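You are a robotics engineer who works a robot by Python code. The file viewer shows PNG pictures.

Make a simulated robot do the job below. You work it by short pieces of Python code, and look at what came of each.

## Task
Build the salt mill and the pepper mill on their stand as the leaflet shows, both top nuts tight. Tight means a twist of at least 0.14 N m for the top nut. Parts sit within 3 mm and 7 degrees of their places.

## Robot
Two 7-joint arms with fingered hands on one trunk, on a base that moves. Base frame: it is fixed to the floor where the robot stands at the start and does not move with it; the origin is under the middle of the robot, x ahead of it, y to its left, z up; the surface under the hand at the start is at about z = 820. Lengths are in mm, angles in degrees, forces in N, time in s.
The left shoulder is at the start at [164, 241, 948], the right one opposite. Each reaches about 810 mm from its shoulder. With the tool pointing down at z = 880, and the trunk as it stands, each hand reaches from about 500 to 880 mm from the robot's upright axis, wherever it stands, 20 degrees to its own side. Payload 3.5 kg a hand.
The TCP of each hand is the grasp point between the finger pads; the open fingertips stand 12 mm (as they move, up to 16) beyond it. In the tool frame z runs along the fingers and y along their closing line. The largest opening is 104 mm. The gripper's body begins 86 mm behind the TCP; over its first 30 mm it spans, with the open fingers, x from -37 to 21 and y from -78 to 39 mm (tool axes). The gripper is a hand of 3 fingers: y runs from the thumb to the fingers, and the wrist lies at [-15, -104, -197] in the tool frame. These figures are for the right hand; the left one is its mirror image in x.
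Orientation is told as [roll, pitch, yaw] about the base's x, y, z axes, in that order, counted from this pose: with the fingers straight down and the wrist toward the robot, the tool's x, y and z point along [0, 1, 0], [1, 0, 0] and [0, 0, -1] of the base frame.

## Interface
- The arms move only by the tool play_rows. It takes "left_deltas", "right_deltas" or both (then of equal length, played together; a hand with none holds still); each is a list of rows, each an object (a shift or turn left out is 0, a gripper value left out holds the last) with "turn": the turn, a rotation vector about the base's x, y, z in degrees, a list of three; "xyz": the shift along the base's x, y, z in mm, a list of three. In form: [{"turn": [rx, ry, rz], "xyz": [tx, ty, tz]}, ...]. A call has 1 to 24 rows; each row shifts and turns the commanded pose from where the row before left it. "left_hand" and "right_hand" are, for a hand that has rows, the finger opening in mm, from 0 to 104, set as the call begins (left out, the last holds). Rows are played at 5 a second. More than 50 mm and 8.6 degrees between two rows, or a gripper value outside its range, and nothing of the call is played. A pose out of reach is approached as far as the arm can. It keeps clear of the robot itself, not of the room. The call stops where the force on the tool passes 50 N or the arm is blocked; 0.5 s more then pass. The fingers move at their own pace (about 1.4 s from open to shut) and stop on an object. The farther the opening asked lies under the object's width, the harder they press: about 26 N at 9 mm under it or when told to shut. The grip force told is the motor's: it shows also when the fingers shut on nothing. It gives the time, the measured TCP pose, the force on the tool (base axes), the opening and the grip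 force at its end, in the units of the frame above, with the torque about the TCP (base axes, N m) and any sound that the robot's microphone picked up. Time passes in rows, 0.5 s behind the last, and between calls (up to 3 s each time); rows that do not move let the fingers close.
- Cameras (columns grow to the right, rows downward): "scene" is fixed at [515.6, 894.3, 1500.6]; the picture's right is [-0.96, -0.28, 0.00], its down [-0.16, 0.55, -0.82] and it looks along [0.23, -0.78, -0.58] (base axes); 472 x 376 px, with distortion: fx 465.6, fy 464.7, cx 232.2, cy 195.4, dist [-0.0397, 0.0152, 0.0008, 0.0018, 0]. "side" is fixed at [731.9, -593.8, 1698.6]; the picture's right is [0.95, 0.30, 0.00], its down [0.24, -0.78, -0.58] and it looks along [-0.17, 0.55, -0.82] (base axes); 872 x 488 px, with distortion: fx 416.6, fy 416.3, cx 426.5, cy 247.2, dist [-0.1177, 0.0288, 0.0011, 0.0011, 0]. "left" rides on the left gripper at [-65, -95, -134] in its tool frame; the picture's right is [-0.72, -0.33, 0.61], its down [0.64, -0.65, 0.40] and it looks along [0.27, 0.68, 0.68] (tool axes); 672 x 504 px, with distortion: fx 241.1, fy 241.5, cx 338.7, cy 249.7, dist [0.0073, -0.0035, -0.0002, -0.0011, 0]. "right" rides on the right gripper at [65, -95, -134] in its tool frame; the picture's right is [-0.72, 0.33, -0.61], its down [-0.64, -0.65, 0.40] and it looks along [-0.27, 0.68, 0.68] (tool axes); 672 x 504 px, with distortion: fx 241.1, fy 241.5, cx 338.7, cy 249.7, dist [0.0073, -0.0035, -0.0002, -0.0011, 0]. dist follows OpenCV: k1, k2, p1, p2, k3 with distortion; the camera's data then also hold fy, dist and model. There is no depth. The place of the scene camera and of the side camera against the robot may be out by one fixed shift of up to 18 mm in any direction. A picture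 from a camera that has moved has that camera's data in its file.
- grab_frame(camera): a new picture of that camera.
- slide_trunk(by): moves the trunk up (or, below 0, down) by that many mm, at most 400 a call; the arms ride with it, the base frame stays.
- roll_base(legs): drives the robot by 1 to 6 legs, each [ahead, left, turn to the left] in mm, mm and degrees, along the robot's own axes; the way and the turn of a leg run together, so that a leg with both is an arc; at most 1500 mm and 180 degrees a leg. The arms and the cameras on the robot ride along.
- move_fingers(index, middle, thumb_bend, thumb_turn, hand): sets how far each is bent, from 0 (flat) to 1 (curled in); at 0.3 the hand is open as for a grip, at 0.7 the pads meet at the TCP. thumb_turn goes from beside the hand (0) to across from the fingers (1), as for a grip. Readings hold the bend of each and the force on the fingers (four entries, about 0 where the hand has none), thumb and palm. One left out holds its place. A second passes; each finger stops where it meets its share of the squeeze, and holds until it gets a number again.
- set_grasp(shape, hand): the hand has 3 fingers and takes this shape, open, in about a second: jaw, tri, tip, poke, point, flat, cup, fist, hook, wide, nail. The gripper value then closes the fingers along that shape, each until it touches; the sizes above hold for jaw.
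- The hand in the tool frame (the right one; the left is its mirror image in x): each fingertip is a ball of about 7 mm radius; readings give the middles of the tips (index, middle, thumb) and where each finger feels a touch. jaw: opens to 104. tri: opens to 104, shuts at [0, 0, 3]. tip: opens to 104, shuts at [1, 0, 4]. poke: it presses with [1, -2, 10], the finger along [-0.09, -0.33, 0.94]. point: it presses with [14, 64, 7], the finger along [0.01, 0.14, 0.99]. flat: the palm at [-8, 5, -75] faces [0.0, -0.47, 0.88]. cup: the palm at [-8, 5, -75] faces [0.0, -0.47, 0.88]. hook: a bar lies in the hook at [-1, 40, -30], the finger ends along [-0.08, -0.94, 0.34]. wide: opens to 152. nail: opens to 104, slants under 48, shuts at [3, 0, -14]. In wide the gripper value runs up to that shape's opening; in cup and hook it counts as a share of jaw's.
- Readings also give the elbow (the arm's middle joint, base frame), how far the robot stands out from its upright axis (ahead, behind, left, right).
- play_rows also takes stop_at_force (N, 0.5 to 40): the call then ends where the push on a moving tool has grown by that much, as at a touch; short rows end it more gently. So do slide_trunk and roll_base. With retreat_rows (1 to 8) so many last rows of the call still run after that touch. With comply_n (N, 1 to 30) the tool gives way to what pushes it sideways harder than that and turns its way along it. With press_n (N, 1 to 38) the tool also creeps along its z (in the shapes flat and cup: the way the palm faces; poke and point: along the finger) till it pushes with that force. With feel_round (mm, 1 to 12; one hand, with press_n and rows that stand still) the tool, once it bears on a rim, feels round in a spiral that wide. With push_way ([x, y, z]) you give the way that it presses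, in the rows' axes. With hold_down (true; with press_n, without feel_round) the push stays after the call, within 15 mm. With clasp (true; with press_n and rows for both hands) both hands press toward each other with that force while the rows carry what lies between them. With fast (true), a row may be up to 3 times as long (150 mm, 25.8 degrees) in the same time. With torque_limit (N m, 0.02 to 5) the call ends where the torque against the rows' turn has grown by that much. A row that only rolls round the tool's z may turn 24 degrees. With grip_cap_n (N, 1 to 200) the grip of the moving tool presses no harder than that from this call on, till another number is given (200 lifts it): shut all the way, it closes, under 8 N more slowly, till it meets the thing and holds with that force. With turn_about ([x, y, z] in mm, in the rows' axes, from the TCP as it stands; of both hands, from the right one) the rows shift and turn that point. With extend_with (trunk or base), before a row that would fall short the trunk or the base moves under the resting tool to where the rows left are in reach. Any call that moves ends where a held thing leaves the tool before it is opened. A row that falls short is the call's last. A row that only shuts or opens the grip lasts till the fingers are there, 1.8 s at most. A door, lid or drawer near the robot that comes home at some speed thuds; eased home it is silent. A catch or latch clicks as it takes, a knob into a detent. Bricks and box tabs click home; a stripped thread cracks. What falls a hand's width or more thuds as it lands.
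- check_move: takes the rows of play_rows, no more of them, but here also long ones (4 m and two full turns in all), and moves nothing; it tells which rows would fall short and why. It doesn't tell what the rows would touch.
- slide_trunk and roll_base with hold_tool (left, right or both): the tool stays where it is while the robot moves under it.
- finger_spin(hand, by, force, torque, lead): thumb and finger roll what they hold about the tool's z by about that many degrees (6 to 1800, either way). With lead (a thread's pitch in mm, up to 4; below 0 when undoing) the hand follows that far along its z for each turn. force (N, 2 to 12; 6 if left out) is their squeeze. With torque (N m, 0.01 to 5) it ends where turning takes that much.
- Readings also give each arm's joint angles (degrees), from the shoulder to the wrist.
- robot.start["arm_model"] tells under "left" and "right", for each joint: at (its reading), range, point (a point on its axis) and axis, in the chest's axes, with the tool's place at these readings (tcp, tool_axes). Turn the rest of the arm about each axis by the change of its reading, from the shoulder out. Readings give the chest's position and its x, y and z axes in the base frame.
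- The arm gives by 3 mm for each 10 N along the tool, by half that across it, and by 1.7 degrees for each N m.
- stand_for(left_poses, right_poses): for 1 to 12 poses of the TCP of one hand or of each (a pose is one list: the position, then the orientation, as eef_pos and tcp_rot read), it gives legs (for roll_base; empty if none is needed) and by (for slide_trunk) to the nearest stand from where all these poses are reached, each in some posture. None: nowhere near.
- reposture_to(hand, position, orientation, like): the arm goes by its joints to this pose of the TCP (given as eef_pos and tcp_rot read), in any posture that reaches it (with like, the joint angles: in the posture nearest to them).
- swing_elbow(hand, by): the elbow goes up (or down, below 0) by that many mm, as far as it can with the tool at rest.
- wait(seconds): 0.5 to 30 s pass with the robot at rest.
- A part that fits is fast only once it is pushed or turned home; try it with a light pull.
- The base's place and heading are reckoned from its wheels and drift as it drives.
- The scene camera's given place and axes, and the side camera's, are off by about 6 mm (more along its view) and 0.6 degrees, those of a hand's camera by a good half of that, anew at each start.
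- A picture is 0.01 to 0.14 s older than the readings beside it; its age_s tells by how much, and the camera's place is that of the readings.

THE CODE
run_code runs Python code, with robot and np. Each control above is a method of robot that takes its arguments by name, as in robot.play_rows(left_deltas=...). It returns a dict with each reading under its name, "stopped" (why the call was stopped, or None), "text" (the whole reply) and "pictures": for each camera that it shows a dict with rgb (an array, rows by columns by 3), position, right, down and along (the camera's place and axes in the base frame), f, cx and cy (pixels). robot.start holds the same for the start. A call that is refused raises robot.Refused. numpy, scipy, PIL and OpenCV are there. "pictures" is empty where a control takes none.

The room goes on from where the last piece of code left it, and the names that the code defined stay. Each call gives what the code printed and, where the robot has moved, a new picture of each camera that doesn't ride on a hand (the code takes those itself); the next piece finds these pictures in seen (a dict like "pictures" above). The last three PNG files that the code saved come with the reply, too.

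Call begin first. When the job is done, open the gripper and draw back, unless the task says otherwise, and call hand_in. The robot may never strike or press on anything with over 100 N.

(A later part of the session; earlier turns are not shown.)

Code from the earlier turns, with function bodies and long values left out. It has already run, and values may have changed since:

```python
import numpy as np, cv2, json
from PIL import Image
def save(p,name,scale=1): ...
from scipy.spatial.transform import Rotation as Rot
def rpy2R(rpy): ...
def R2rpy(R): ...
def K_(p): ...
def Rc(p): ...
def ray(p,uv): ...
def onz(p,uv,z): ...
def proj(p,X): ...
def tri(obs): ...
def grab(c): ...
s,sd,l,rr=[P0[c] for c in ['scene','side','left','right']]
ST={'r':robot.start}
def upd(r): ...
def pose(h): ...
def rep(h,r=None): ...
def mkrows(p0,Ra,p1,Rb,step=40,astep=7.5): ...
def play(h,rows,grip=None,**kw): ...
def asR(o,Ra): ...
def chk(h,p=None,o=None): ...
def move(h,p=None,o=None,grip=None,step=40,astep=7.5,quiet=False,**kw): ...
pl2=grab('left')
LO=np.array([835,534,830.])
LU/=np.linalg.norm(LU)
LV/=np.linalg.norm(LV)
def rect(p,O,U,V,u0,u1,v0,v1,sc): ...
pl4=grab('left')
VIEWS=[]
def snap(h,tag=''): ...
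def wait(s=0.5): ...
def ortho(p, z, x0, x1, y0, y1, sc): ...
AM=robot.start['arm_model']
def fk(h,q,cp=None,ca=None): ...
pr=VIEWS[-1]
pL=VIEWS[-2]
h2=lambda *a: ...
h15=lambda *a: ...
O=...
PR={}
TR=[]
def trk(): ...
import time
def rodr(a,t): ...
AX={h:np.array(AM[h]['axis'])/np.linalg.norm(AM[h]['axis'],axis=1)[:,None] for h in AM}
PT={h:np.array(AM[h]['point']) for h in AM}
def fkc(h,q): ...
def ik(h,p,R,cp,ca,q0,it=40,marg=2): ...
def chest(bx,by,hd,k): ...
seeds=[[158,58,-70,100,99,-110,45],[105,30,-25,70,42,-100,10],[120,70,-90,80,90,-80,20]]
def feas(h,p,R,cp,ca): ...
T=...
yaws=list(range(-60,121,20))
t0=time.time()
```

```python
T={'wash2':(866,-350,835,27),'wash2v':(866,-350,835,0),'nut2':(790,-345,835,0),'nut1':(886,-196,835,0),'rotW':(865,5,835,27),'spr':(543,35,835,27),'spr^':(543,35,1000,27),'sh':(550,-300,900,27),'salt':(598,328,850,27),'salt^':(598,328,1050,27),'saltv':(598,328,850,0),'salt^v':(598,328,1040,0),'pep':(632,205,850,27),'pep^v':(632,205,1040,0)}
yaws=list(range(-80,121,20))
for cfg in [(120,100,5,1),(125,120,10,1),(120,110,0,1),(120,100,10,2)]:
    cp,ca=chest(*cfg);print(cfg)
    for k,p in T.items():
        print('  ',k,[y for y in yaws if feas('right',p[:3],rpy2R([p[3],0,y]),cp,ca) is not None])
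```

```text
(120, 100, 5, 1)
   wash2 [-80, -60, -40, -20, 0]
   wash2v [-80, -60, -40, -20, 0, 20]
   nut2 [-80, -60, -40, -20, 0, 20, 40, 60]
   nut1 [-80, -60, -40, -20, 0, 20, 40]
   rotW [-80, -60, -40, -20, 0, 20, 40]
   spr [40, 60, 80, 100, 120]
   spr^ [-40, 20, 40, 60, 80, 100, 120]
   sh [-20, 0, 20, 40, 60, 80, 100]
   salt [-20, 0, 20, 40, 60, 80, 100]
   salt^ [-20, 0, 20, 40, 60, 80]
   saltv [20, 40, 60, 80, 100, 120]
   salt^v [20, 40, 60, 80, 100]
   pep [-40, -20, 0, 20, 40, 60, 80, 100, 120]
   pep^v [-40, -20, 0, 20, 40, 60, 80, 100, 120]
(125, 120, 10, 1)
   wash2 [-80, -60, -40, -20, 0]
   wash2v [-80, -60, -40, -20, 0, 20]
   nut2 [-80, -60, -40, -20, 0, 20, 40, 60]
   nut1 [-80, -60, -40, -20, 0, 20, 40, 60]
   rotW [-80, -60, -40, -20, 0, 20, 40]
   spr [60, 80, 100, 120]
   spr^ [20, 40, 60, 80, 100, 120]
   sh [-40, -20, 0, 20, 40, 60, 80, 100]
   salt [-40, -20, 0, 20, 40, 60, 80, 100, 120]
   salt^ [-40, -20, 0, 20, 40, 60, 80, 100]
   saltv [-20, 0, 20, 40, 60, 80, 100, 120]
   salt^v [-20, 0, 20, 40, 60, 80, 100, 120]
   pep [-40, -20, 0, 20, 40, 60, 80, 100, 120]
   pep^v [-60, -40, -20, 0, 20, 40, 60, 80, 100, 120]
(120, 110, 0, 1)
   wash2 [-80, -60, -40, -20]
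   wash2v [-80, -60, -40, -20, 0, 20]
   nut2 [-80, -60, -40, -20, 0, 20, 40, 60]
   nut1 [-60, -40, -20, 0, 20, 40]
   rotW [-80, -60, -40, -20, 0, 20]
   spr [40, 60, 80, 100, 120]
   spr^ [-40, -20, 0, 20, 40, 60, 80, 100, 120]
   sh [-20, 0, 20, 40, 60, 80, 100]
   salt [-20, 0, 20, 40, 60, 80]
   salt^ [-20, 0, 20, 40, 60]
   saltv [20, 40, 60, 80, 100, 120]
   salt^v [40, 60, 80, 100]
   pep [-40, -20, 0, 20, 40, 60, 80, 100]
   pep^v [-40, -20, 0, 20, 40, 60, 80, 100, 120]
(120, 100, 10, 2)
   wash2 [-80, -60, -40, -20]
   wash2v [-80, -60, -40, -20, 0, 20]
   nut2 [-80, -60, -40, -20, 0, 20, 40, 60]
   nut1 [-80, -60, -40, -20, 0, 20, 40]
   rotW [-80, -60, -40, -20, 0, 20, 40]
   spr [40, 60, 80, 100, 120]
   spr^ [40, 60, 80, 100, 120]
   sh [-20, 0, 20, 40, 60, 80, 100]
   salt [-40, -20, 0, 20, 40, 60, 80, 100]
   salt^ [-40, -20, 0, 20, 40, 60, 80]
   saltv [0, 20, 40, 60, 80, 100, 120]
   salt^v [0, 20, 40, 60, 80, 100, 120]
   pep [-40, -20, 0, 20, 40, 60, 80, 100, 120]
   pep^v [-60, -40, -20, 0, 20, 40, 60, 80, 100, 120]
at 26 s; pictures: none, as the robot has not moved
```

```python
upd(robot.slide_trunk(by=-100));trk()
move('right',[520,-400,1090],[0,-5,-10])
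move('left',[540,330,1050],[0,-10,0])
r=upd(robot.roll_base(legs=[[125,123,10]]));print(r['text'])
```

```text
([124.2, -0.2, 1001.5], np.float64(20.176470843983516)) [-95.0, 659.0] [672.0, 240.0, 499.0, 495.0] [620.2, 328.9, 1073.1] [598.3, -379.2, 1141.9] None
t=29.4 right pos=[521.2, -398.2, 1089.0] rot=[0.4, -4.9, -9.8] F=[0.3, 0.2, -0.5] T=[0.02, 0.01, 0.0] w=9.5 gf=0.0 stop=None
t=30.8 left pos=[539.0, 329.6, 1050.0] rot=[-0.1, -9.9, 0.2] F=[0.8, -0.4, -0.5] T=[0.0, -0.01, 0.01] w=10.3 gf=0.1 stop=None
t: 32.5
left_eef_pos: [587.5, 555.0, 1048.8]
left_tcp_rot: [-0.2, -9.8, 10.2]
left_force: [0.6, -0.2, -0.5]
left_ft_torque: [-0.03, -0.01, 0.0]
left_grip_width: 10.3
left_gripper_force: 0.1
left_shape: jaw
left_bend: [0.66, 0.66, 0.66, 1.0]
left_finger forces: [0.0, 0.0, 0.1, 0.1, 0.0, 0.0]
left_fingertips: [[-5.3, 12.5, 3.6], [11.4, 12.6, 3.7], [0.5, -13.1, 2.4]]
left_joint angles: [111.3, 63.3, -40.3, 114.4, 75.5, -104.1, 41.0]
left_elbow: [318.2, 680.2, 1019.9]
right_eef_pos: [697.2, -167.5, 1089.3]
right_tcp_rot: [0.3, -4.7, 0.3]
right_force: [-1.0, -0.2, -0.6]
right_ft_torque: [0.0, -0.04, 0.02]
right_grip_width: 9.5
right_gripper_force: 0.1
right_shape: jaw
right_bend: [0.66, 0.66, 0.66, 1.0]
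right_finger forces: [0.0, 0.0, 0.1, 0.0, 0.0, 0.0]
right_fingertips: [[6.5, 11.1, 4.1], [-11.1, 11.9, 4.0], [0.3, -13.1, 2.8]]
right_joint angles: [135.9, 68.5, -62.6, 101.7, 81.4, -106.9, 37.6]
right_elbow: [457.3, -325.4, 1065.3]
trunk travel left (down, up): [-97.0, 657.0]
robot x, y, heading: [113.0, 134.3, 10.2]
stands out: [587.0, 240.0, 578.0, 581.0]
chest position: [235.2, 156.7, 1001.9]
chest axes: [[0.9246, 0.1633, -0.3441], [-0.174, 0.9847, -0.0003], [0.3388, 0.0601, 0.9389]]
at 33 s; pictures: scene, side
```

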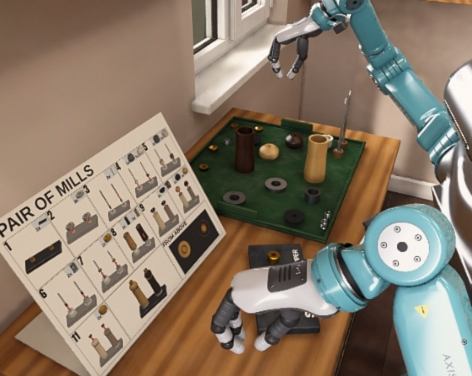

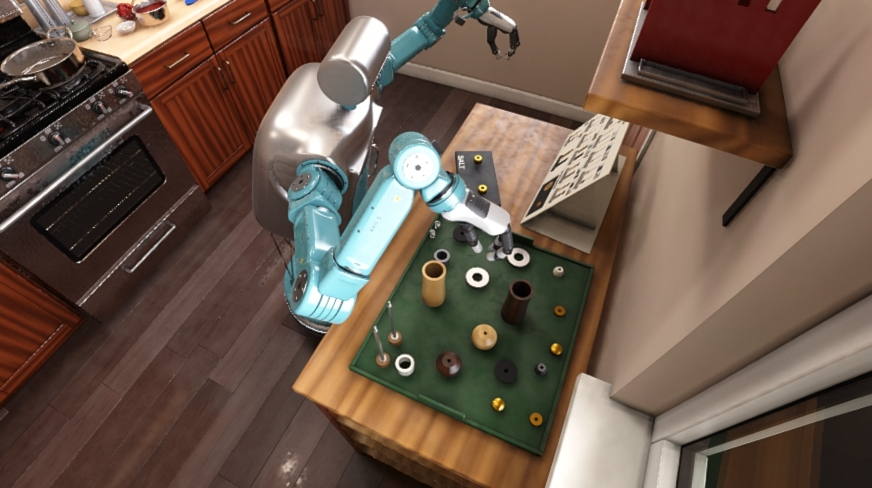

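```python
OBS={'sh1':(553,-276,1002,5),'sh2':(548,-330,1002,5),'bodyL':(596,-148,942,28),'bodyD':(779,-137,942,28)}
def segd(a,b,c,d):
    t=np.linspace(0,1,15)[:,None];P=a+(b-a)*t;v=d-c;u=np.clip((P-c)@v/(v@v),0,1);return np.linalg.norm(P-(c+u[:,None]*v),axis=1).min()
def clear(h,q):
    x,R,pts,_=fk(h,q);out={}
    links=[(pts[1],pts[3],65),(pts[3],pts[5],60),(pts[5],pts[6],50),(pts[6],x+R@np.array([0,-45,-100]),48)]
    for k,(ox,oy,oz,rad) in OBS.items():
        out[k]=min(segd(a,b,np.array([ox,oy,825.]),np.array([ox,oy,oz-rad*0.3]))-rr_-rad for a,b,rr_ in links)
    return out,pts
def sim(h,wps):
    r=ST['r'];cp=np.array(r['chest position']);ca=np.array(r['chest axes']).T;q=np.array(r[h+'_joint angles']);p0,Ra=pose(h)
    for p,o in wps:
        Rb=asR(o,Ra);mn={};em=0
        for row in mkrows(p0,Ra,p,Rb):
            p0=p0+row['xyz'];Ra=Rot.from_rotvec(row['turn'],degrees=True).as_matrix()@Ra
            q,e=ik(h,p0,Ra,cp,ca,q,marg=0);em=max(em,e);c,pts=clear(h,q)
            for k in c: mn[k]=min(mn.get(k,1e9),c[k])
        print(p,'err',round(em,1),'q',np.round(q),'elbow',np.round(pts[3]),{k:int(v) for k,v in mn.items() if v<80})
print(clear('right',ST['r']['right_joint angles']))
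upd(robot.set_grasp(shape='tip',hand='right'));print(ST['r']['right_fingertips'],ST['r']['right_bend'])
sim('right',[([640,100,1020],[10,0,10]),([640,200,920],[27,0,0]),([764,14,900],[0,0,0])])
p=snap('right','tray');save(p,'r.png',2)
print(p['Rt'].T@(p['position']-p['tcp']), Rc(p)@p['Rt'])
```

```text
({'sh1': np.float64(56.0620109321615), 'sh2': np.float64(42.63667611685389), 'bodyL': np.float64(147.76220553415993), 'bodyD': np.float64(211.0297876630956)}, array([[ 283.88,  -10.88,  995.07],
       [ 295.54,  -76.85,  995.09],
       [ 339.6 , -154.54, 1009.54],
       [ 456.16, -323.94, 1065.42],
       [ 505.66, -293.91, 1139.03],
       [ 575.64, -183.95, 1276.27],
       [ 612.3 , -183.57, 1235.25]]))
[[1.0, 57.9, 2.2], [-8.8, -3.6, -45.7], [0.6, -59.5, 2.0]] [0.31, 0.92, 0.33, 0.98]
[640, 100, 1020] err 0 q [130.  42. -66. 118.  86. -99.  79.] elbow [ 548. -217. 1087.] {'sh1': 18, 'sh2': 29, 'bodyL': 77}
[640, 200, 920] err 0 q [116.  34. -75. 127.  62. -87. 111.] elbow [ 581. -172. 1028.] {'sh1': 28, 'sh2': 71, 'bodyL': 5}
[764, 14, 900] err 0 q [119.  50. -82. 109.  66. -88.  67.] elbow [ 543. -248. 1034.] {'sh1': -25, 'sh2': 18, 'bodyL': 15}
[  65.96  -95.84 -134.36] [[-0.72  0.32 -0.61]
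 [-0.64 -0.66  0.41]
 [-0.27  0.68  0.68]]
at 34 s; pictures: scene, side, r.png
```

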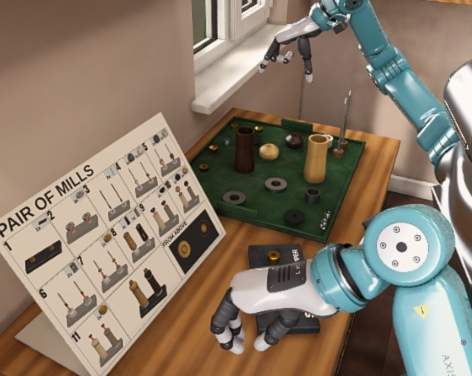

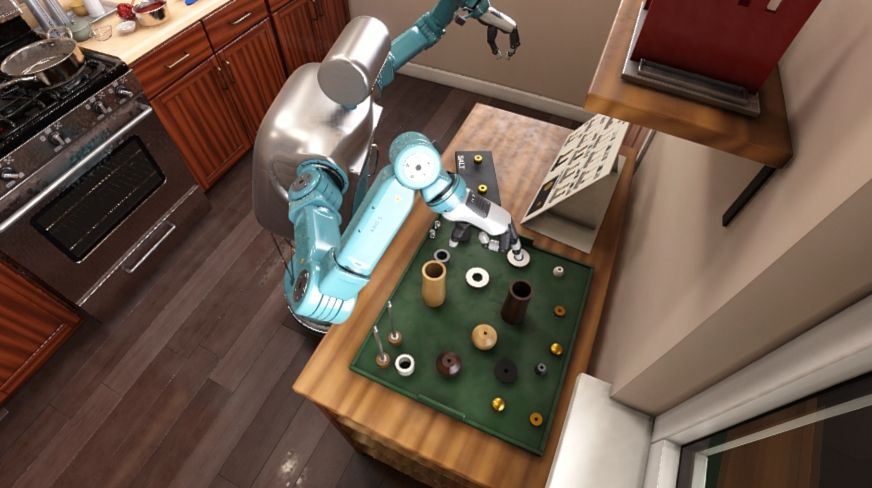

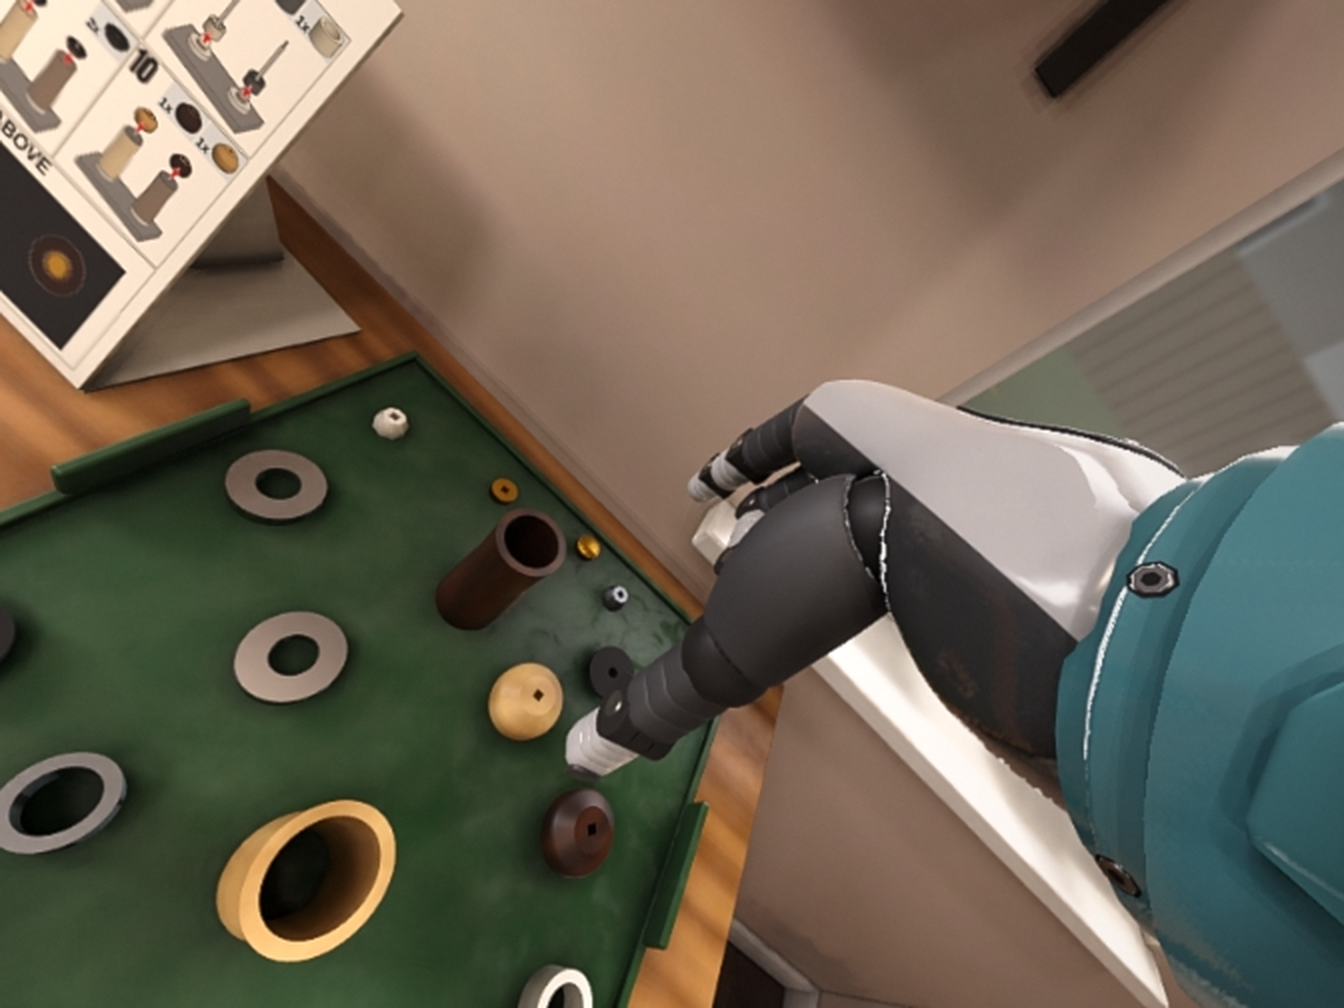

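```python
def arm(h='right'):
    r=ST['r'];c,_=clear(h,r[h+'_joint angles']);print('q',r[h+'_joint angles'],'elbow',r[h+'_elbow'],'chest',r['chest position'],{k:int(v) for k,v in c.items() if v<100})
move('right',[660,-120,1050],[0,0,0]);arm()
r=upd(robot.slide_trunk(by=50));arm()
r=upd(robot.swing_elbow(hand='right',by=120));arm();print(r['stopped'])
sim('right',[([640,100,1020],[10,0,10]),([640,200,920],[27,0,0]),([764,14,900],[0,0,0])])
```

```text
t=34.4 right pos=[658.5, -119.8, 1049.4] rot=[0.3, -0.2, -0.4] F=[0.4, -0.5, -0.8] T=[0.01, -0.01, 0.0] w=98.7 gf=0.2 stop=None
q [132.8, 68.2, -62.2, 114.1, 86.7, -109.8, 51.8] elbow [461.5, -319.8, 1059.5] chest [235.4, 156.8, 1001.9] {'sh1': 48, 'sh2': 35}
q [116.1, 61.9, -47.5, 110.0, 79.2, -115.5, 48.7] elbow [474.4, -303.9, 1087.9] chest [216.1, 153.8, 1050.7] {'sh1': 53, 'sh2': 49}
q [165.7, 66.7, -110.1, 110.4, 94.1, -92.1, 50.1] elbow [401.9, -328.7, 1169.0] chest [213.5, 152.9, 1053.5] {}
None
[640, 100, 1020] err 0 q [ 152.   44. -109.  121.   90.  -68.   82.] elbow [ 476. -238. 1210.] {}
[640, 200, 920] err 0 q [ 136.   31. -113.  125.   60.  -59.  127.] elbow [ 536. -170. 1172.] {}
[764, 14, 900] err 0 q [ 141.   42. -128.  106.   74.  -59.   78.] elbow [ 510. -225. 1172.] {}
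at 38 s; pictures: scene, side
```

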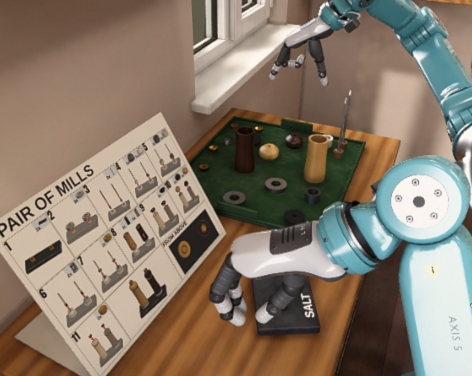

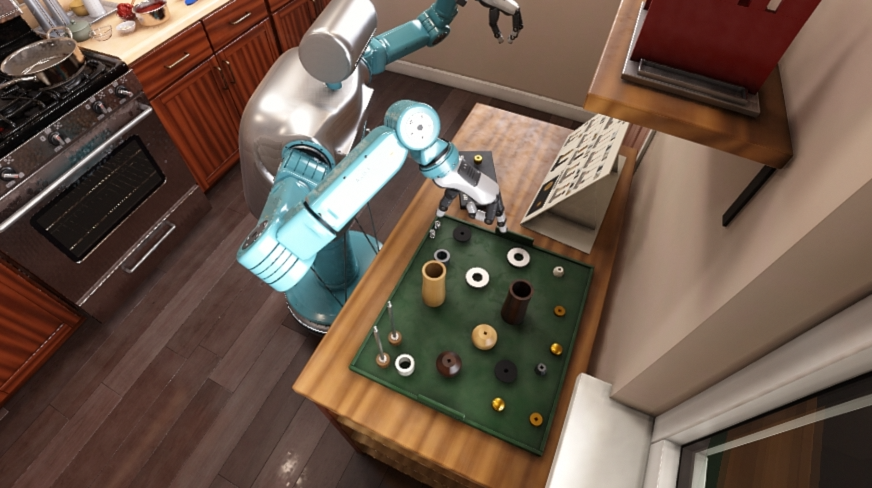

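```python
CAL=[]
def mv(p=None,o=None,h='right',**kw):
    r=move(h,p,o,**kw);arm(h);return r
def look(h='right',tag=''):
    wait(0.5);p=snap(h,tag);CAL.append(p);return p
mv([660,-20,1030],[0,0,0],grip=40);look()
mv([650,100,980],[0,0,10]);look()
mv([640,170,940],[10,0,10]);p=look()
save(p,'r.png',2)
```

```text
t=39.4 right pos=[660.1, -20.5, 1032.5] rot=[0.3, -0.2, 0.2] F=[0.2, -0.3, -0.5] T=[0.01, -0.01, -0.04] w=38.9 gf=0.1 stop=None
q [149.0, 57.5, -101.6, 120.8, 86.6, -87.6, 71.3] elbow [453.7, -291.5, 1167.4] chest [215.2, 153.6, 1050.8] {}
t=41.2 right pos=[648.8, 98.4, 978.9] rot=[-0.2, 0.2, 9.8] F=[-0.2, -0.5, 0.0] T=[-0.01, 0.0, 0.01] w=39.6 gf=0.0 stop=None
q [139.5, 39.5, -101.4, 120.6, 80.6, -79.9, 82.2] elbow [512.5, -211.2, 1179.4] chest [213.6, 153.2, 1055.7] {}
t=42.7 right pos=[641.8, 170.2, 939.8] rot=[10.0, 0.2, 9.9] F=[0.1, 0.1, -0.3] T=[0.0, -0.01, -0.04] w=39.6 gf=0.1 stop=None
q [132.8, 32.3, -101.6, 120.0, 73.2, -72.1, 96.2] elbow [538.7, -171.6, 1163.7] chest [213.9, 153.0, 1051.5] {}
at 43 s; pictures: scene, side, r.png
```

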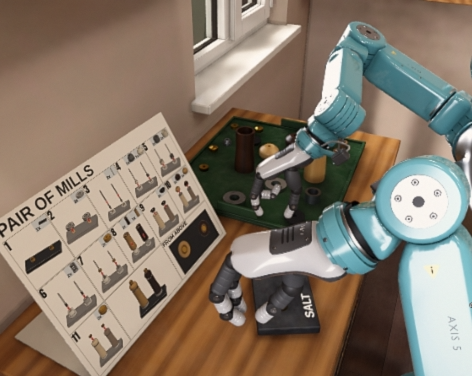

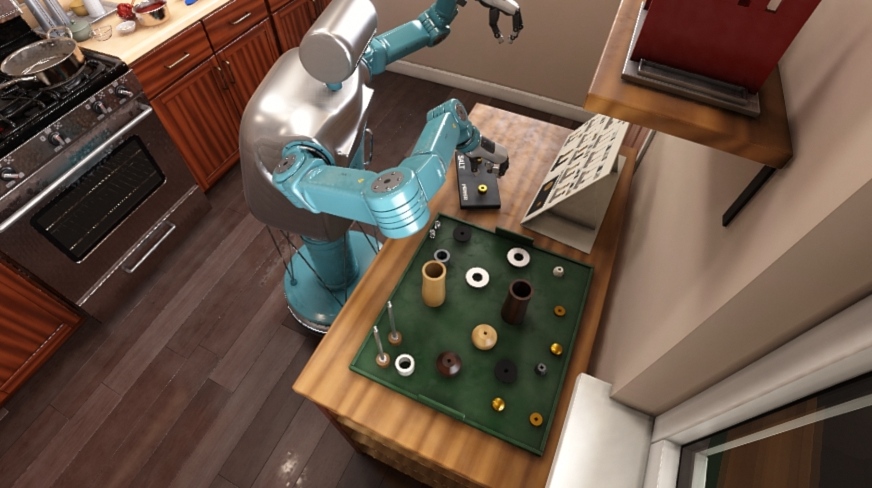

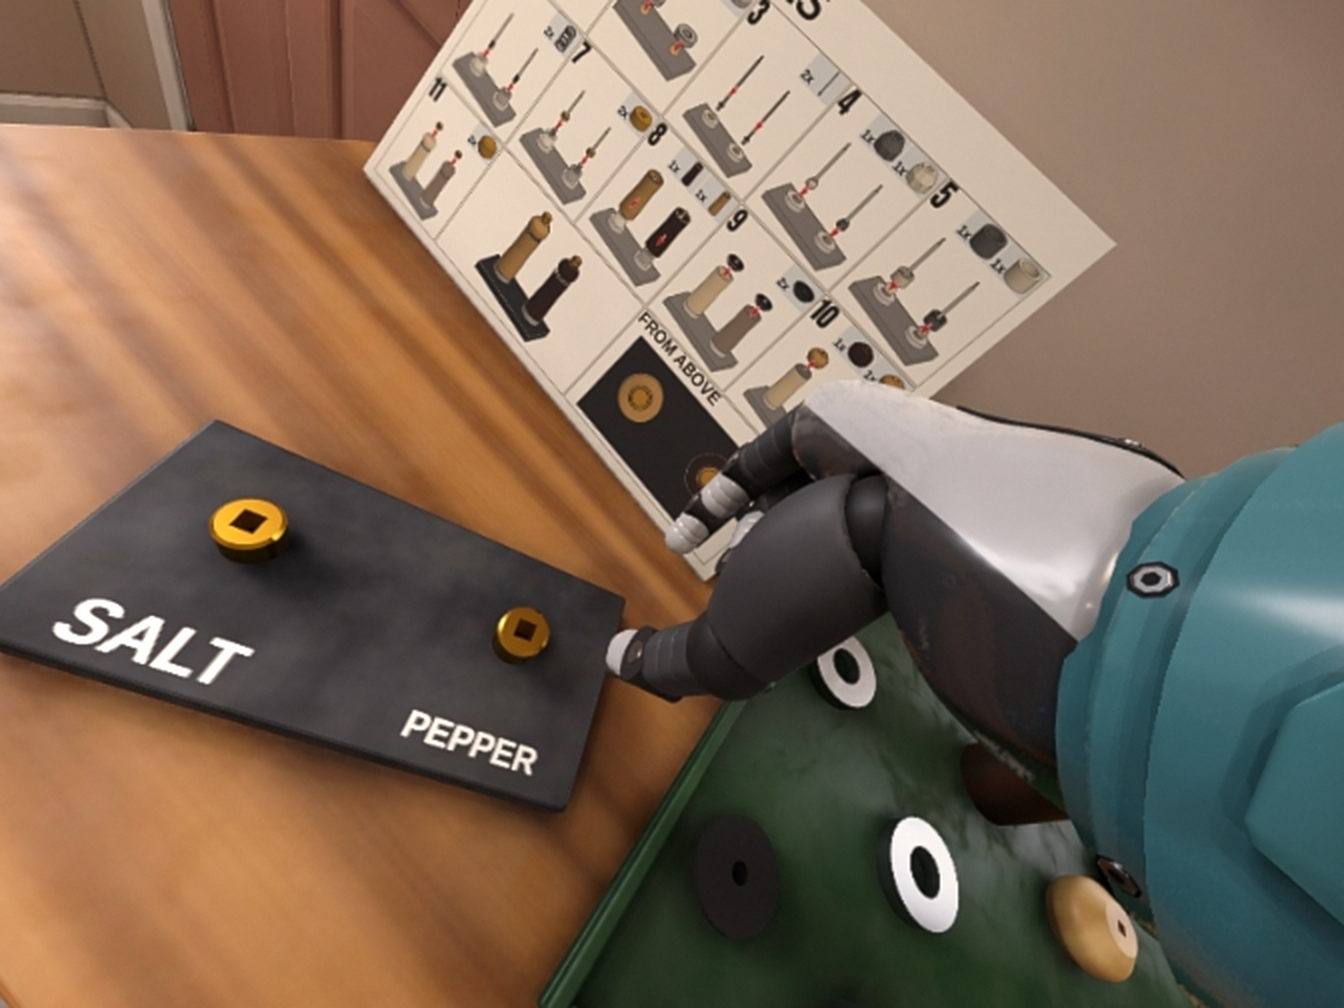

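```python
PS=[([660,170,900],[10,0,-20]),([680,220,900],[27,0,-15]),([640,260,900],[27,0,0]),([610,300,900],[20,0,20]),([640,300,900],[0,0,40]),([620,230,900],[0,0,60]),([640,180,900],[-10,0,40]),([660,200,930],[10,20,20]),([650,200,920],[20,-20,10]),([650,150,900],[0,-15,-10])]
sim('right',PS)
for p,o in PS:
    print(chk('right',p,o)['text'].split('\n')[0][:150])
```

```text
[660, 170, 900] err 0 q [ 130.   21. -106.  114.   71.  -87.  127.] elbow [ 555. -113. 1156.] {}
[680, 220, 900] err 0 q [ 125.   23. -105.  115.   56.  -75.  134.] elbow [ 563. -126. 1129.] {}
[640, 260, 900] err 0 q [ 124.   21. -104.  117.   56.  -67.  126.] elbow [ 564. -115. 1128.] {}
[610, 300, 900] err 0 q [ 126.   16. -104.  110.   65.  -58.  104.] elbow [ 563.  -85. 1139.] {}
[640, 300, 900] err 0 q [ 130.    9. -107.   98.   77.  -56.   68.] elbow [ 555.  -52. 1158.] {}
[620, 230, 900] err 0 q [ 129.   26. -106.  111.   83.  -47.   42.] elbow [ 553. -142. 1148.] {}
[640, 180, 900] err 0 q [ 136.   25. -112.  118.   70.  -61.   68.] elbow [ 541. -140. 1177.] {}
[660, 200, 930] err 0 q [ 131.   22. -105.   92.  103.  -68.   63.] elbow [ 552. -120. 1162.] {}
[650, 200, 920] err 0 q [ 132.   31. -115.  132.   35.  -67.  125.] elbow [ 544. -166. 1155.] {}
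[650, 150, 900] err 0 q [ 136.   15. -114.  123.   63.  -92.  128.] elbow [ 544.  -87. 1184.] {}
every row is in reach
every row is in reach
every row is in reach
every row is in reach
every row is in reach
every row is in reach
every row is in reach
every row is in reach
every row is in reach
every row is in reach
at 43 s; pictures: scene, side
```

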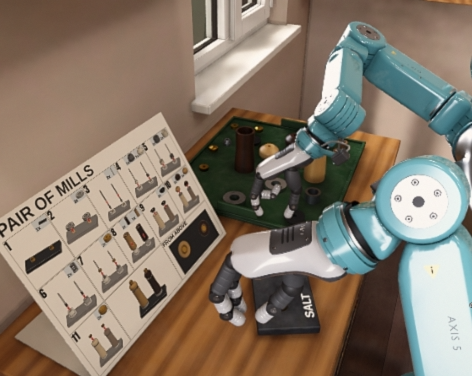

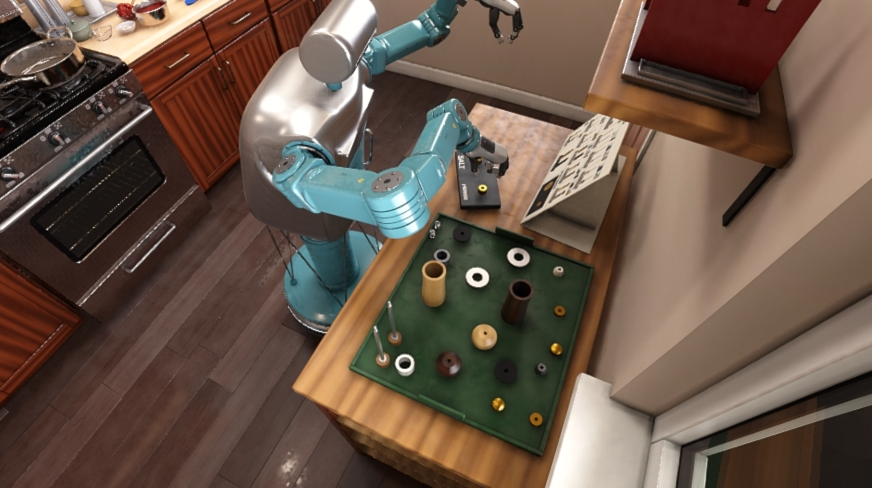

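```python
for p,o in PS:
    r=mv(p,o)
    if r['stopped']:break
    look()
def sheet(ims,name,cols=3):
    ims=[np.asarray(i) for i in ims];H=max(i.shape[0] for i in ims);W=max(i.shape[1] for i in ims);rows=-(-len(ims)//cols)
    S=np.zeros((rows*H,min(cols,len(ims))*W,3),np.uint8)
    for k,i in enumerate(ims):S[k//cols*H:k//cols*H+i.shape[0],k%cols*W:k%cols*W+i.shape[1]]=i
    Image.fromarray(S).save(name)
sheet([cv2.resize(p['rgb'],(448,336),interpolation=cv2.INTER_AREA) for p in CAL[1:]],'a.png',4)
for p in CAL: print(p['Rt'].T@(p['position']-p['tcp']), Rot.from_matrix((Rc(p)@p['Rt'])@(Rc(CAL[0])@CAL[0]['Rt']).T).as_rotvec(degrees=True))
```

```text
t=44.4 right pos=[660.5, 169.4, 901.4] rot=[10.2, 0.0, -19.9] F=[-0.7, 0.0, 0.7] T=[0.01, -0.03, 0.0] w=39.6 gf=0.1 stop=None
q [130.7, 20.6, -106.8, 114.5, 71.3, -86.3, 127.9] elbow [556.9, -110.0, 1160.7] chest [214.1, 153.0, 1051.4] {}
t=46.0 right pos=[677.9, 221.1, 897.8] rot=[27.1, 0.0, -15.0] F=[0.4, -0.1, -0.4] T=[0.0, -0.01, 0.02] w=39.6 gf=0.0 stop=None
q [124.6, 23.3, -105.3, 115.5, 55.8, -74.8, 135.1] elbow [565.4, -125.8, 1130.6] chest [214.0, 153.0, 1051.4] {}
t=47.6 right pos=[640.9, 259.7, 901.7] rot=[26.7, -0.2, 0.0] F=[0.9, -0.5, 0.5] T=[-0.01, -0.02, -0.03] w=39.6 gf=0.0 stop=None
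q [124.6, 21.4, -104.2, 116.7, 55.9, -66.7, 126.2] elbow [565.5, -118.6, 1132.4] chest [213.9, 153.0, 1051.8] {}
t=49.1 right pos=[609.7, 301.0, 898.8] rot=[20.0, 0.3, 20.2] F=[-0.2, 0.3, -1.0] T=[0.0, -0.01, 0.01] w=39.6 gf=0.2 stop=None
q [125.3, 15.6, -103.7, 109.9, 64.7, -57.3, 103.7] elbow [564.6, -86.0, 1140.4] chest [212.8, 152.5, 1054.4] {}
t=50.8 right pos=[639.8, 299.9, 901.1] rot=[-0.3, 0.0, 40.3] F=[-0.4, 0.3, -0.3] T=[0.03, 0.01, 0.02] w=39.6 gf=0.2 stop=None
q [130.1, 9.0, -106.6, 97.9, 76.9, -56.2, 67.3] elbow [555.6, -50.3, 1158.5] chest [213.9, 153.2, 1051.3] {}
t=52.3 right pos=[620.5, 229.5, 900.8] rot=[0.0, -0.5, 59.7] F=[-1.1, 0.0, -0.1] T=[0.0, -0.02, 0.01] w=39.6 gf=0.0 stop=None
q [128.6, 26.6, -106.3, 111.4, 81.9, -47.0, 42.4] elbow [552.8, -140.9, 1145.9] chest [213.0, 153.4, 1055.6] {}
t=54.4 right pos=[639.2, 179.3, 898.7] rot=[-9.8, 0.1, 40.1] F=[-0.1, -0.4, -0.7] T=[0.0, -0.02, 0.01] w=39.6 gf=0.1 stop=None
q [136.1, 25.5, -111.7, 118.5, 70.4, -61.4, 67.9] elbow [540.3, -138.3, 1176.6] chest [215.1, 153.4, 1050.5] {}
t=56.5 right pos=[659.5, 202.4, 930.2] rot=[10.0, 20.0, 20.1] F=[0.4, -0.2, 0.0] T=[-0.03, -0.01, -0.01] w=39.6 gf=0.1 stop=None
q [131.7, 21.6, -105.9, 91.7, 103.1, -67.5, 63.0] elbow [552.1, -117.6, 1164.3] chest [212.6, 152.6, 1052.8] {}
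t=58.6 right pos=[650.0, 197.9, 920.7] rot=[19.5, -20.2, 10.0] F=[0.5, 0.7, 0.6] T=[0.01, -0.03, 0.0] w=39.6 gf=0.0 stop=None
q [130.1, 31.7, -112.6, 132.1, 34.6, -68.8, 123.1] elbow [547.2, -168.9, 1146.9] chest [212.7, 152.5, 1052.8] {}
t=60.6 right pos=[650.4, 149.4, 899.5] rot=[0.3, -15.0, -10.3] F=[-0.3, -0.1, 0.4] T=[-0.02, 0.01, 0.01] w=39.6 gf=0.1 stop=None
q [134.5, 16.0, -112.3, 122.9, 62.3, -94.0, 127.0] elbow [550.7, -90.7, 1173.5] chest [216.4, 153.0, 1049.3] {}
[  65.73  -95.01 -133.49] [0. 0. 0.]
[  65.61  -94.82 -133.65] [-0.04 -0.02  0.24]
[  67.49  -96.1  -135.57] [-0.02 -0.11  0.23]
[  64.31  -97.   -133.9 ] [-0.14 -0.02 -0.07]
[  65.84  -95.4  -136.34] [0.06 0.05 0.08]
[  65.49  -96.48 -134.67] [-0.04  0.11  0.18]
[  65.86  -94.27 -136.09] [ 0.08 -0.32  0.21]
[  65.81  -93.69 -135.09] [ 0.08 -0.2   0.07]
[  65.42  -95.15 -133.72] [-0.1  -0.06  0.2 ]
[  64.43  -93.3  -135.62] [-0.   -0.26  0.05]
[  64.26  -95.21 -134.88] [-0.04 -0.07  0.17]
[  66.05  -94.69 -133.42] [-0.11 -0.16  0.14]
[  65.55  -94.48 -134.63] [-0.11 -0.03  0.12]
at 61 s; pictures: scene, side, a.png
```

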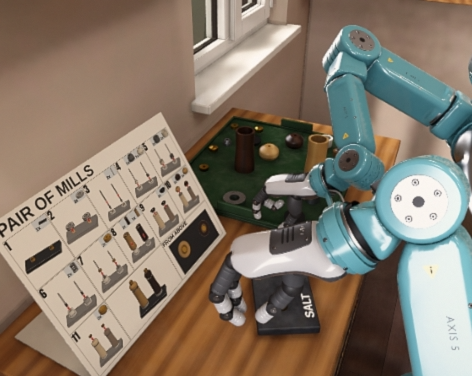

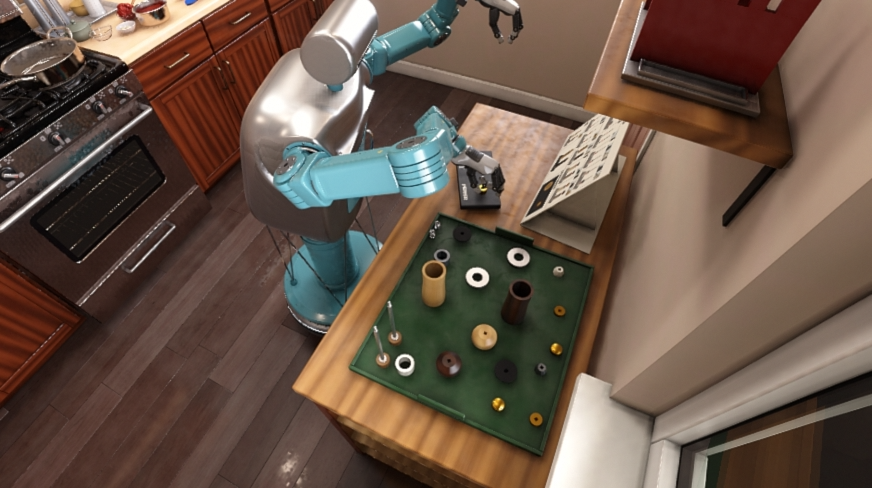

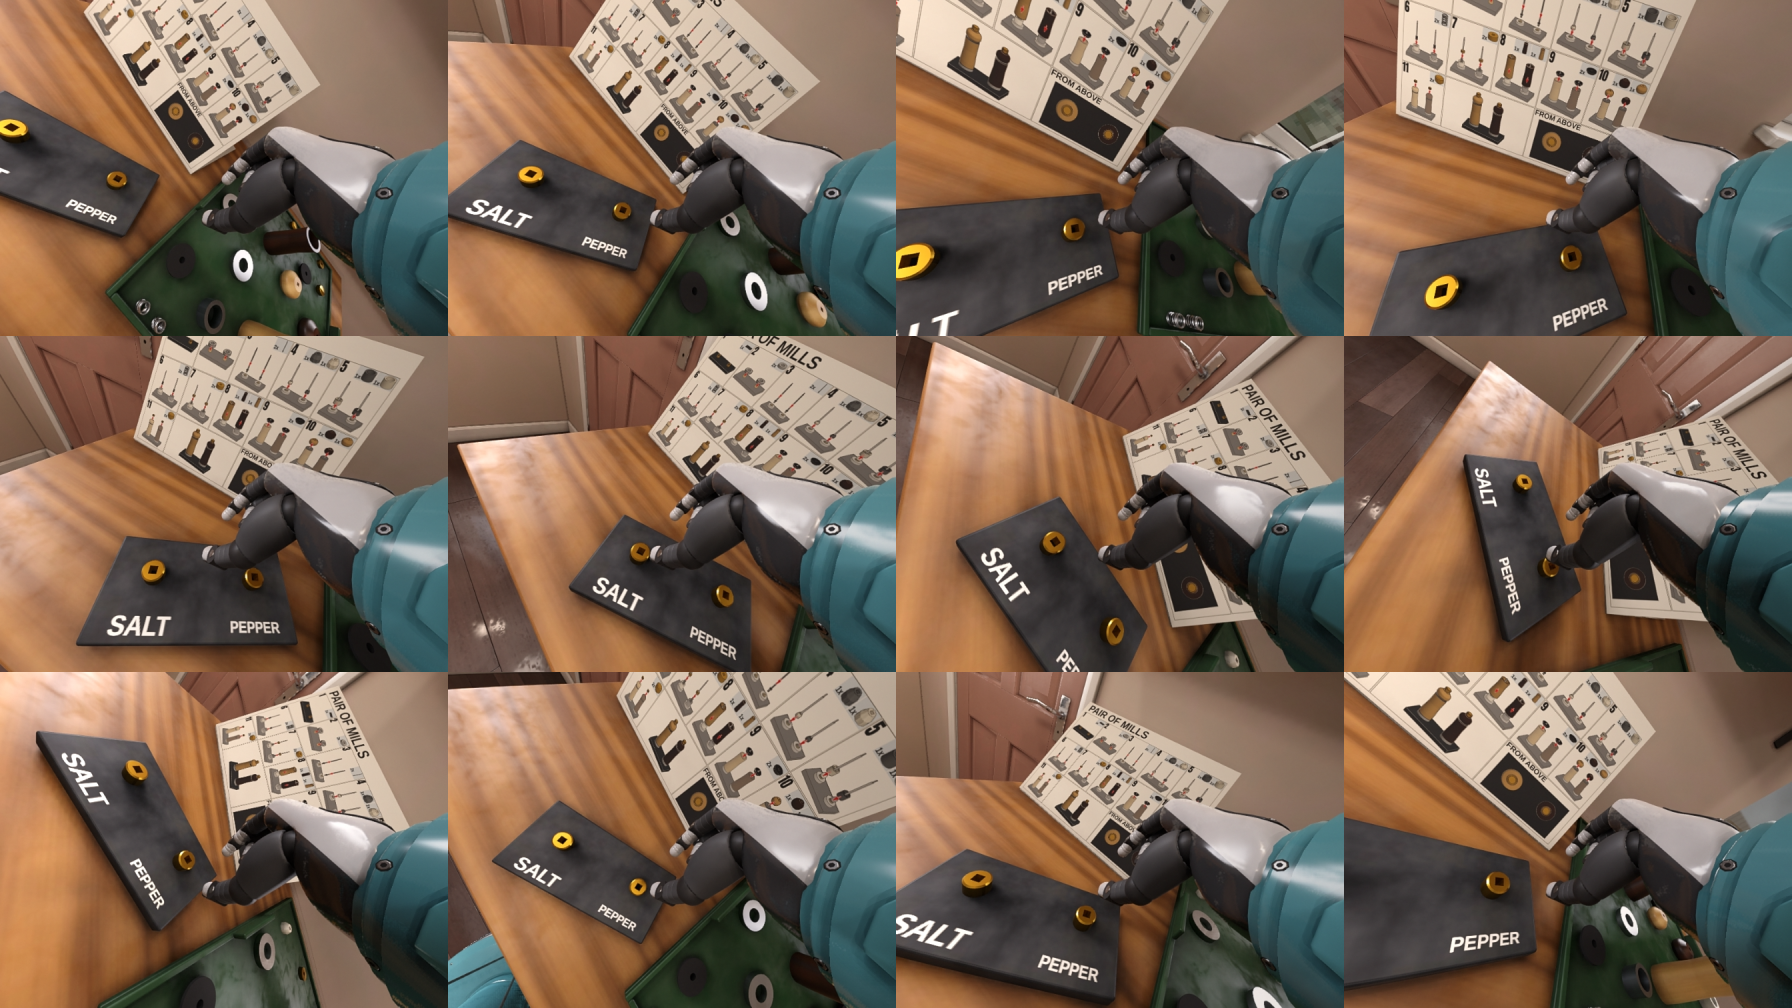

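```python
from scipy.optimize import least_squares
from scipy.sparse import lil_matrix
def projn(pos,R,X,p):
    Y=(X-pos)@R.T;x=Y[:,0]/Y[:,2];y=Y[:,1]/Y[:,2];k1,k2,p1,p2,k3=p['dist'];r2=x*x+y*y;f=1+k1*r2+k2*r2*r2
    return np.c_[(x*f+2*p1*x*y+p2*(r2+2*x*x))*p['f']+p['cx'],(y*f+p1*(r2+2*y*y)+2*p2*x*y)*p['fy']+p['cy']]
def handmask(h):
    m=np.full((504,672,3),255,np.uint8)
    poly=np.array([(295,300),(325,250),(395,180),(440,180),(580,215),(672,195),(672,504),(560,504),(510,400),(440,330),(360,360),(295,350)])
    if h=='left': poly=np.array([(380,330),(370,260),(280,188),(230,188),(80,230),(0,225),(0,504),(110,504),(160,410),(235,330),(330,360),(380,345)])
    cv2.fillPoly(m,[poly],(0,0,0));m[:3]=0;m[-3:]=0;m[:,:3]=0;m[:,-3:]=0;return m
HM={h:handmask(h) for h in ('left','right')}
def tracks(views,plane,ref,half=16,win=22,maxn=120,sc=1.5,thr=0.88,roi=None):
    O,U,V,u0,u1,v0,v1=plane;G=[];M=[]
    for p in views:
        G.append(cv2.GaussianBlur(cv2.cvtColor(rect(p,O,U,V,u0,u1,v0,v1,sc),cv2.COLOR_RGB2GRAY),(0,0),1.0))
        q=dict(p);q['rgb']=HM[p['hand']];m=rect(q,O,U,V,u0,u1,v0,v1,sc)[...,0]>200
        M.append(cv2.erode(m.astype('u1'),np.ones((2*half+5,)*2,'u1'),borderValue=0))
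    mk=M[ref].copy()
    pts=cv2.goodFeaturesToTrack(G[ref],maxn,0.05,14,mask=mk,blockSize=11)[:,0].astype(int);out=[]
    for x,y in pts:
        T=G[ref][y-half:y+half+1,x-half:x+half+1];ob=[]
        for i,p in enumerate(views):
            xa,ya=max(0,x-half-win),max(0,y-half-win);S=G[i][ya:y+half+win+1,xa:x+half+win+1]
            c=cv2.matchTemplate(S,T,cv2.TM_CCOEFF_NORMED);_,mx,_,(a,b)=cv2.minMaxLoc(c)
            if mx<thr or a in(0,c.shape[1]-1) or b in(0,c.shape[0]-1) or not M[i][ya+b+half,xa+a+half]:continue
            da=0.5*(c[b,a-1]-c[b,a+1])/(c[b,a-1]-2*mx+c[b,a+1]);db=0.5*(c[b-1,a]-c[b+1,a])/(c[b-1,a]-2*mx+c[b+1,a])
            X=O+(u0+(xa+a+da+half)/sc)*U+(v1-(ya+b+db+half)/sc)*V;ob.append((i,proj(p,X)[0]))
        if len(ob)>=4: out.append((O+(u0+x/sc)*U+(v1-y/sc)*V,ob))
    return out,G
print(tri([(CAL[2],(249/2,521/2)),(CAL[6],(640*1.5-448*1.5,(551-336)*1.5))]))
PLF=(LO,LU,LV,-10,430,-10,290)
PST=(np.array([0,0,840.]),np.array([0,-1.,0]),np.array([1.,0,0]),-400,-130,500,700)
t1,G=tracks(CAL,PLF,3);t2,G2=tracks(CAL,PST,5,maxn=30)
print(len(t1),len(t2),[sum(any(i==k for i,_ in ob) for _,ob in t1) for k in range(len(CAL))],[sum(any(i==k for i,_ in ob) for _,ob in t2) for k in range(len(CAL))])
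sheet([np.dstack([g]*3) for g in G2[1:]],'a.png',4)
```

```text
(array([593.07, 315.77, 852.77]), [0.1026771069169688, 0.10267710691702683])
84 13 [77, 81, 62, 84, 78, 65, 24, 2, 2, 21, 52, 36, 84] [0, 4, 13, 5, 4, 13, 10, 9, 13, 13, 13, 10, 4]
at 61 s; pictures: a.png
```

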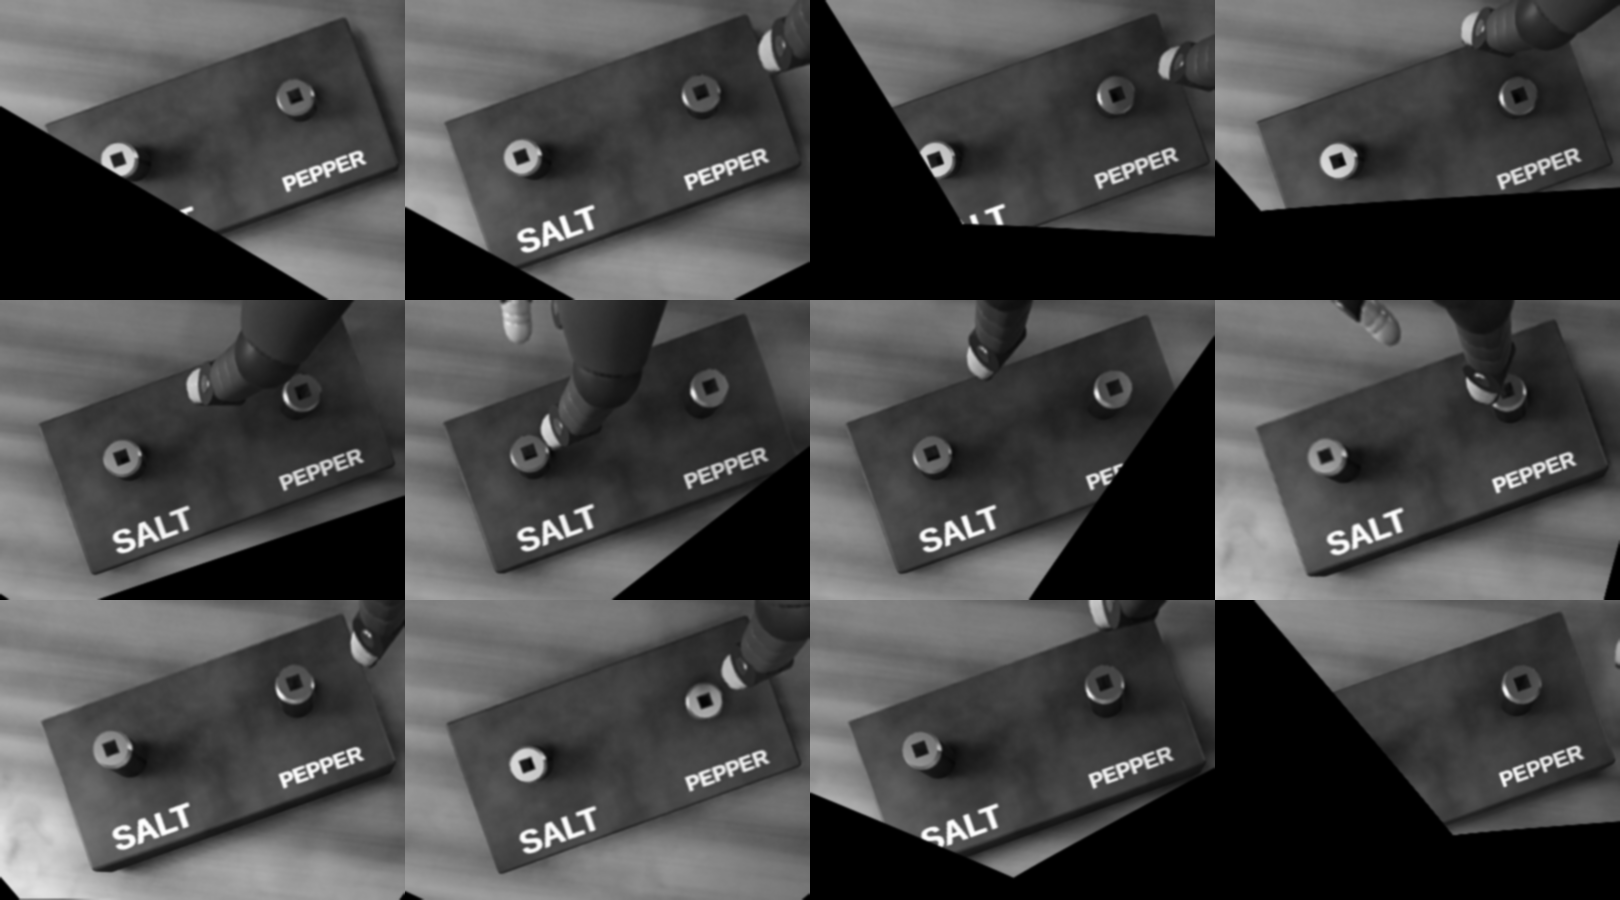

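```python
def ba(views,trs,sp=0.5,sr=0.1,src='cam'):
    n=len(views);m=len(trs)
    vi=np.array([i for _,ob in trs for i,_ in ob]);pj=np.array([j for j,(_,ob) in enumerate(trs) for _ in ob]);uv=np.array([u for _,ob in trs for _,u in ob])
    B=[(np.array(p['position'],float),Rc(p)) for p in views]
    def cams(x):
        out=[]
        for i in range(n):
            pos,R=B[i];d=x[6+6*i:12+6*i]
            out.append((pos+R.T@x[:3]+d[:3],Rot.from_rotvec(x[3:6]+d[3:],degrees=True).as_matrix()@R))
        return out
    def f(x):
        X=x[6+6*n:].reshape(-1,3);res=np.zeros_like(uv)
        for i,(pos,R) in enumerate(cams(x)):
            k=vi==i
            if k.any():res[k]=projn(pos,R,X[pj[k]],views[i])-uv[k]
        d=x[6:6+6*n].reshape(-1,6)
        return np.r_[res.ravel()/0.2,(d[:,:3]/sp).ravel(),(d[:,3:]/sr).ravel(),x[:3]/4,x[3:6]/0.4]
    x0=np.r_[np.zeros(6+6*n),np.array([X for X,_ in trs]).ravel()]
    sol=least_squares(f,x0,loss='soft_l1',f_scale=2,x_scale='jac',max_nfev=30);x=sol.x
    C=np.linalg.inv(sol.jac.T@sol.jac)
    print('mount',x[:6],'sd',np.sqrt(np.diag(C)[:6]),'px rms',np.sqrt(np.mean((f(x)[:2*len(uv)]*.2)**2)))
    print(x[6:6+6*n].reshape(-1,6))
    return x,cams(x),x[6+6*n:].reshape(-1,3)
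t0=time.time();xb,cb,Xb=ba(CAL,t1+t2);print(time.time()-t0)
print(Xb[len(t1):])
A=Xb[:len(t1)];c=A.mean(0);u,sv,vt=np.linalg.svd(A-c);print(c,vt[2],sv/np.sqrt(len(A)),(c-LO)@vt[2])
```

```text
mount [-0.13  2.18 -6.11 -0.26 -0.32 -0.24] sd [0.47 0.46 0.65 0.08 0.08 0.09] px rms 0.2786272906279961
[[-0.12  0.04  0.01 -0.04  0.03  0.02]
 [ 0.31 -0.16  1.38 -0.02 -0.01 -0.09]
 [ 0.19 -0.52 -0.77  0.05 -0.   -0.  ]
 [-0.3   0.77 -0.09  0.02 -0.    0.04]
 [ 0.52  0.14 -0.04 -0.02  0.01  0.03]
 [ 1.33 -0.43 -0.1   0.   -0.02 -0.07]
 [-0.19  0.3  -0.29 -0.01  0.05 -0.02]
 [ 0.14 -1.09  0.15  0.06  0.04  0.03]
 [ 0.14  0.27  0.41 -0.03 -0.09  0.06]
 [-1.13  0.2  -0.38 -0.03  0.05  0.03]
 [-0.51  0.37 -0.09  0.02 -0.    0.01]
 [ 0.39 -0.25  0.34 -0.02 -0.06 -0.03]
 [-0.72  0.11 -0.12  0.01 -0.01 -0.03]]
14.266957759857178
[[539.39 320.66 843.24]
 [535.36 311.36 843.15]
 [555.15 277.95 843.16]
 [577.31 209.1  842.98]
 [540.6  300.68 843.15]
 [541.19 289.35 843.03]
 [593.06 161.65 842.88]
 [579.87 193.07 843.07]
 [586.45 174.34 842.95]
 [543.84 280.02 842.97]
 [552.54 293.97 843.11]
 [586.5  314.66 858.08]
 [591.98 302.35 857.95]]
[833.48 244.91 934.48] [ 0.85 -0.17 -0.5 ] [93.31 33.6   0.13] -3.911698297970713
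at 61 s; pictures: none, as the robot has not moved
```

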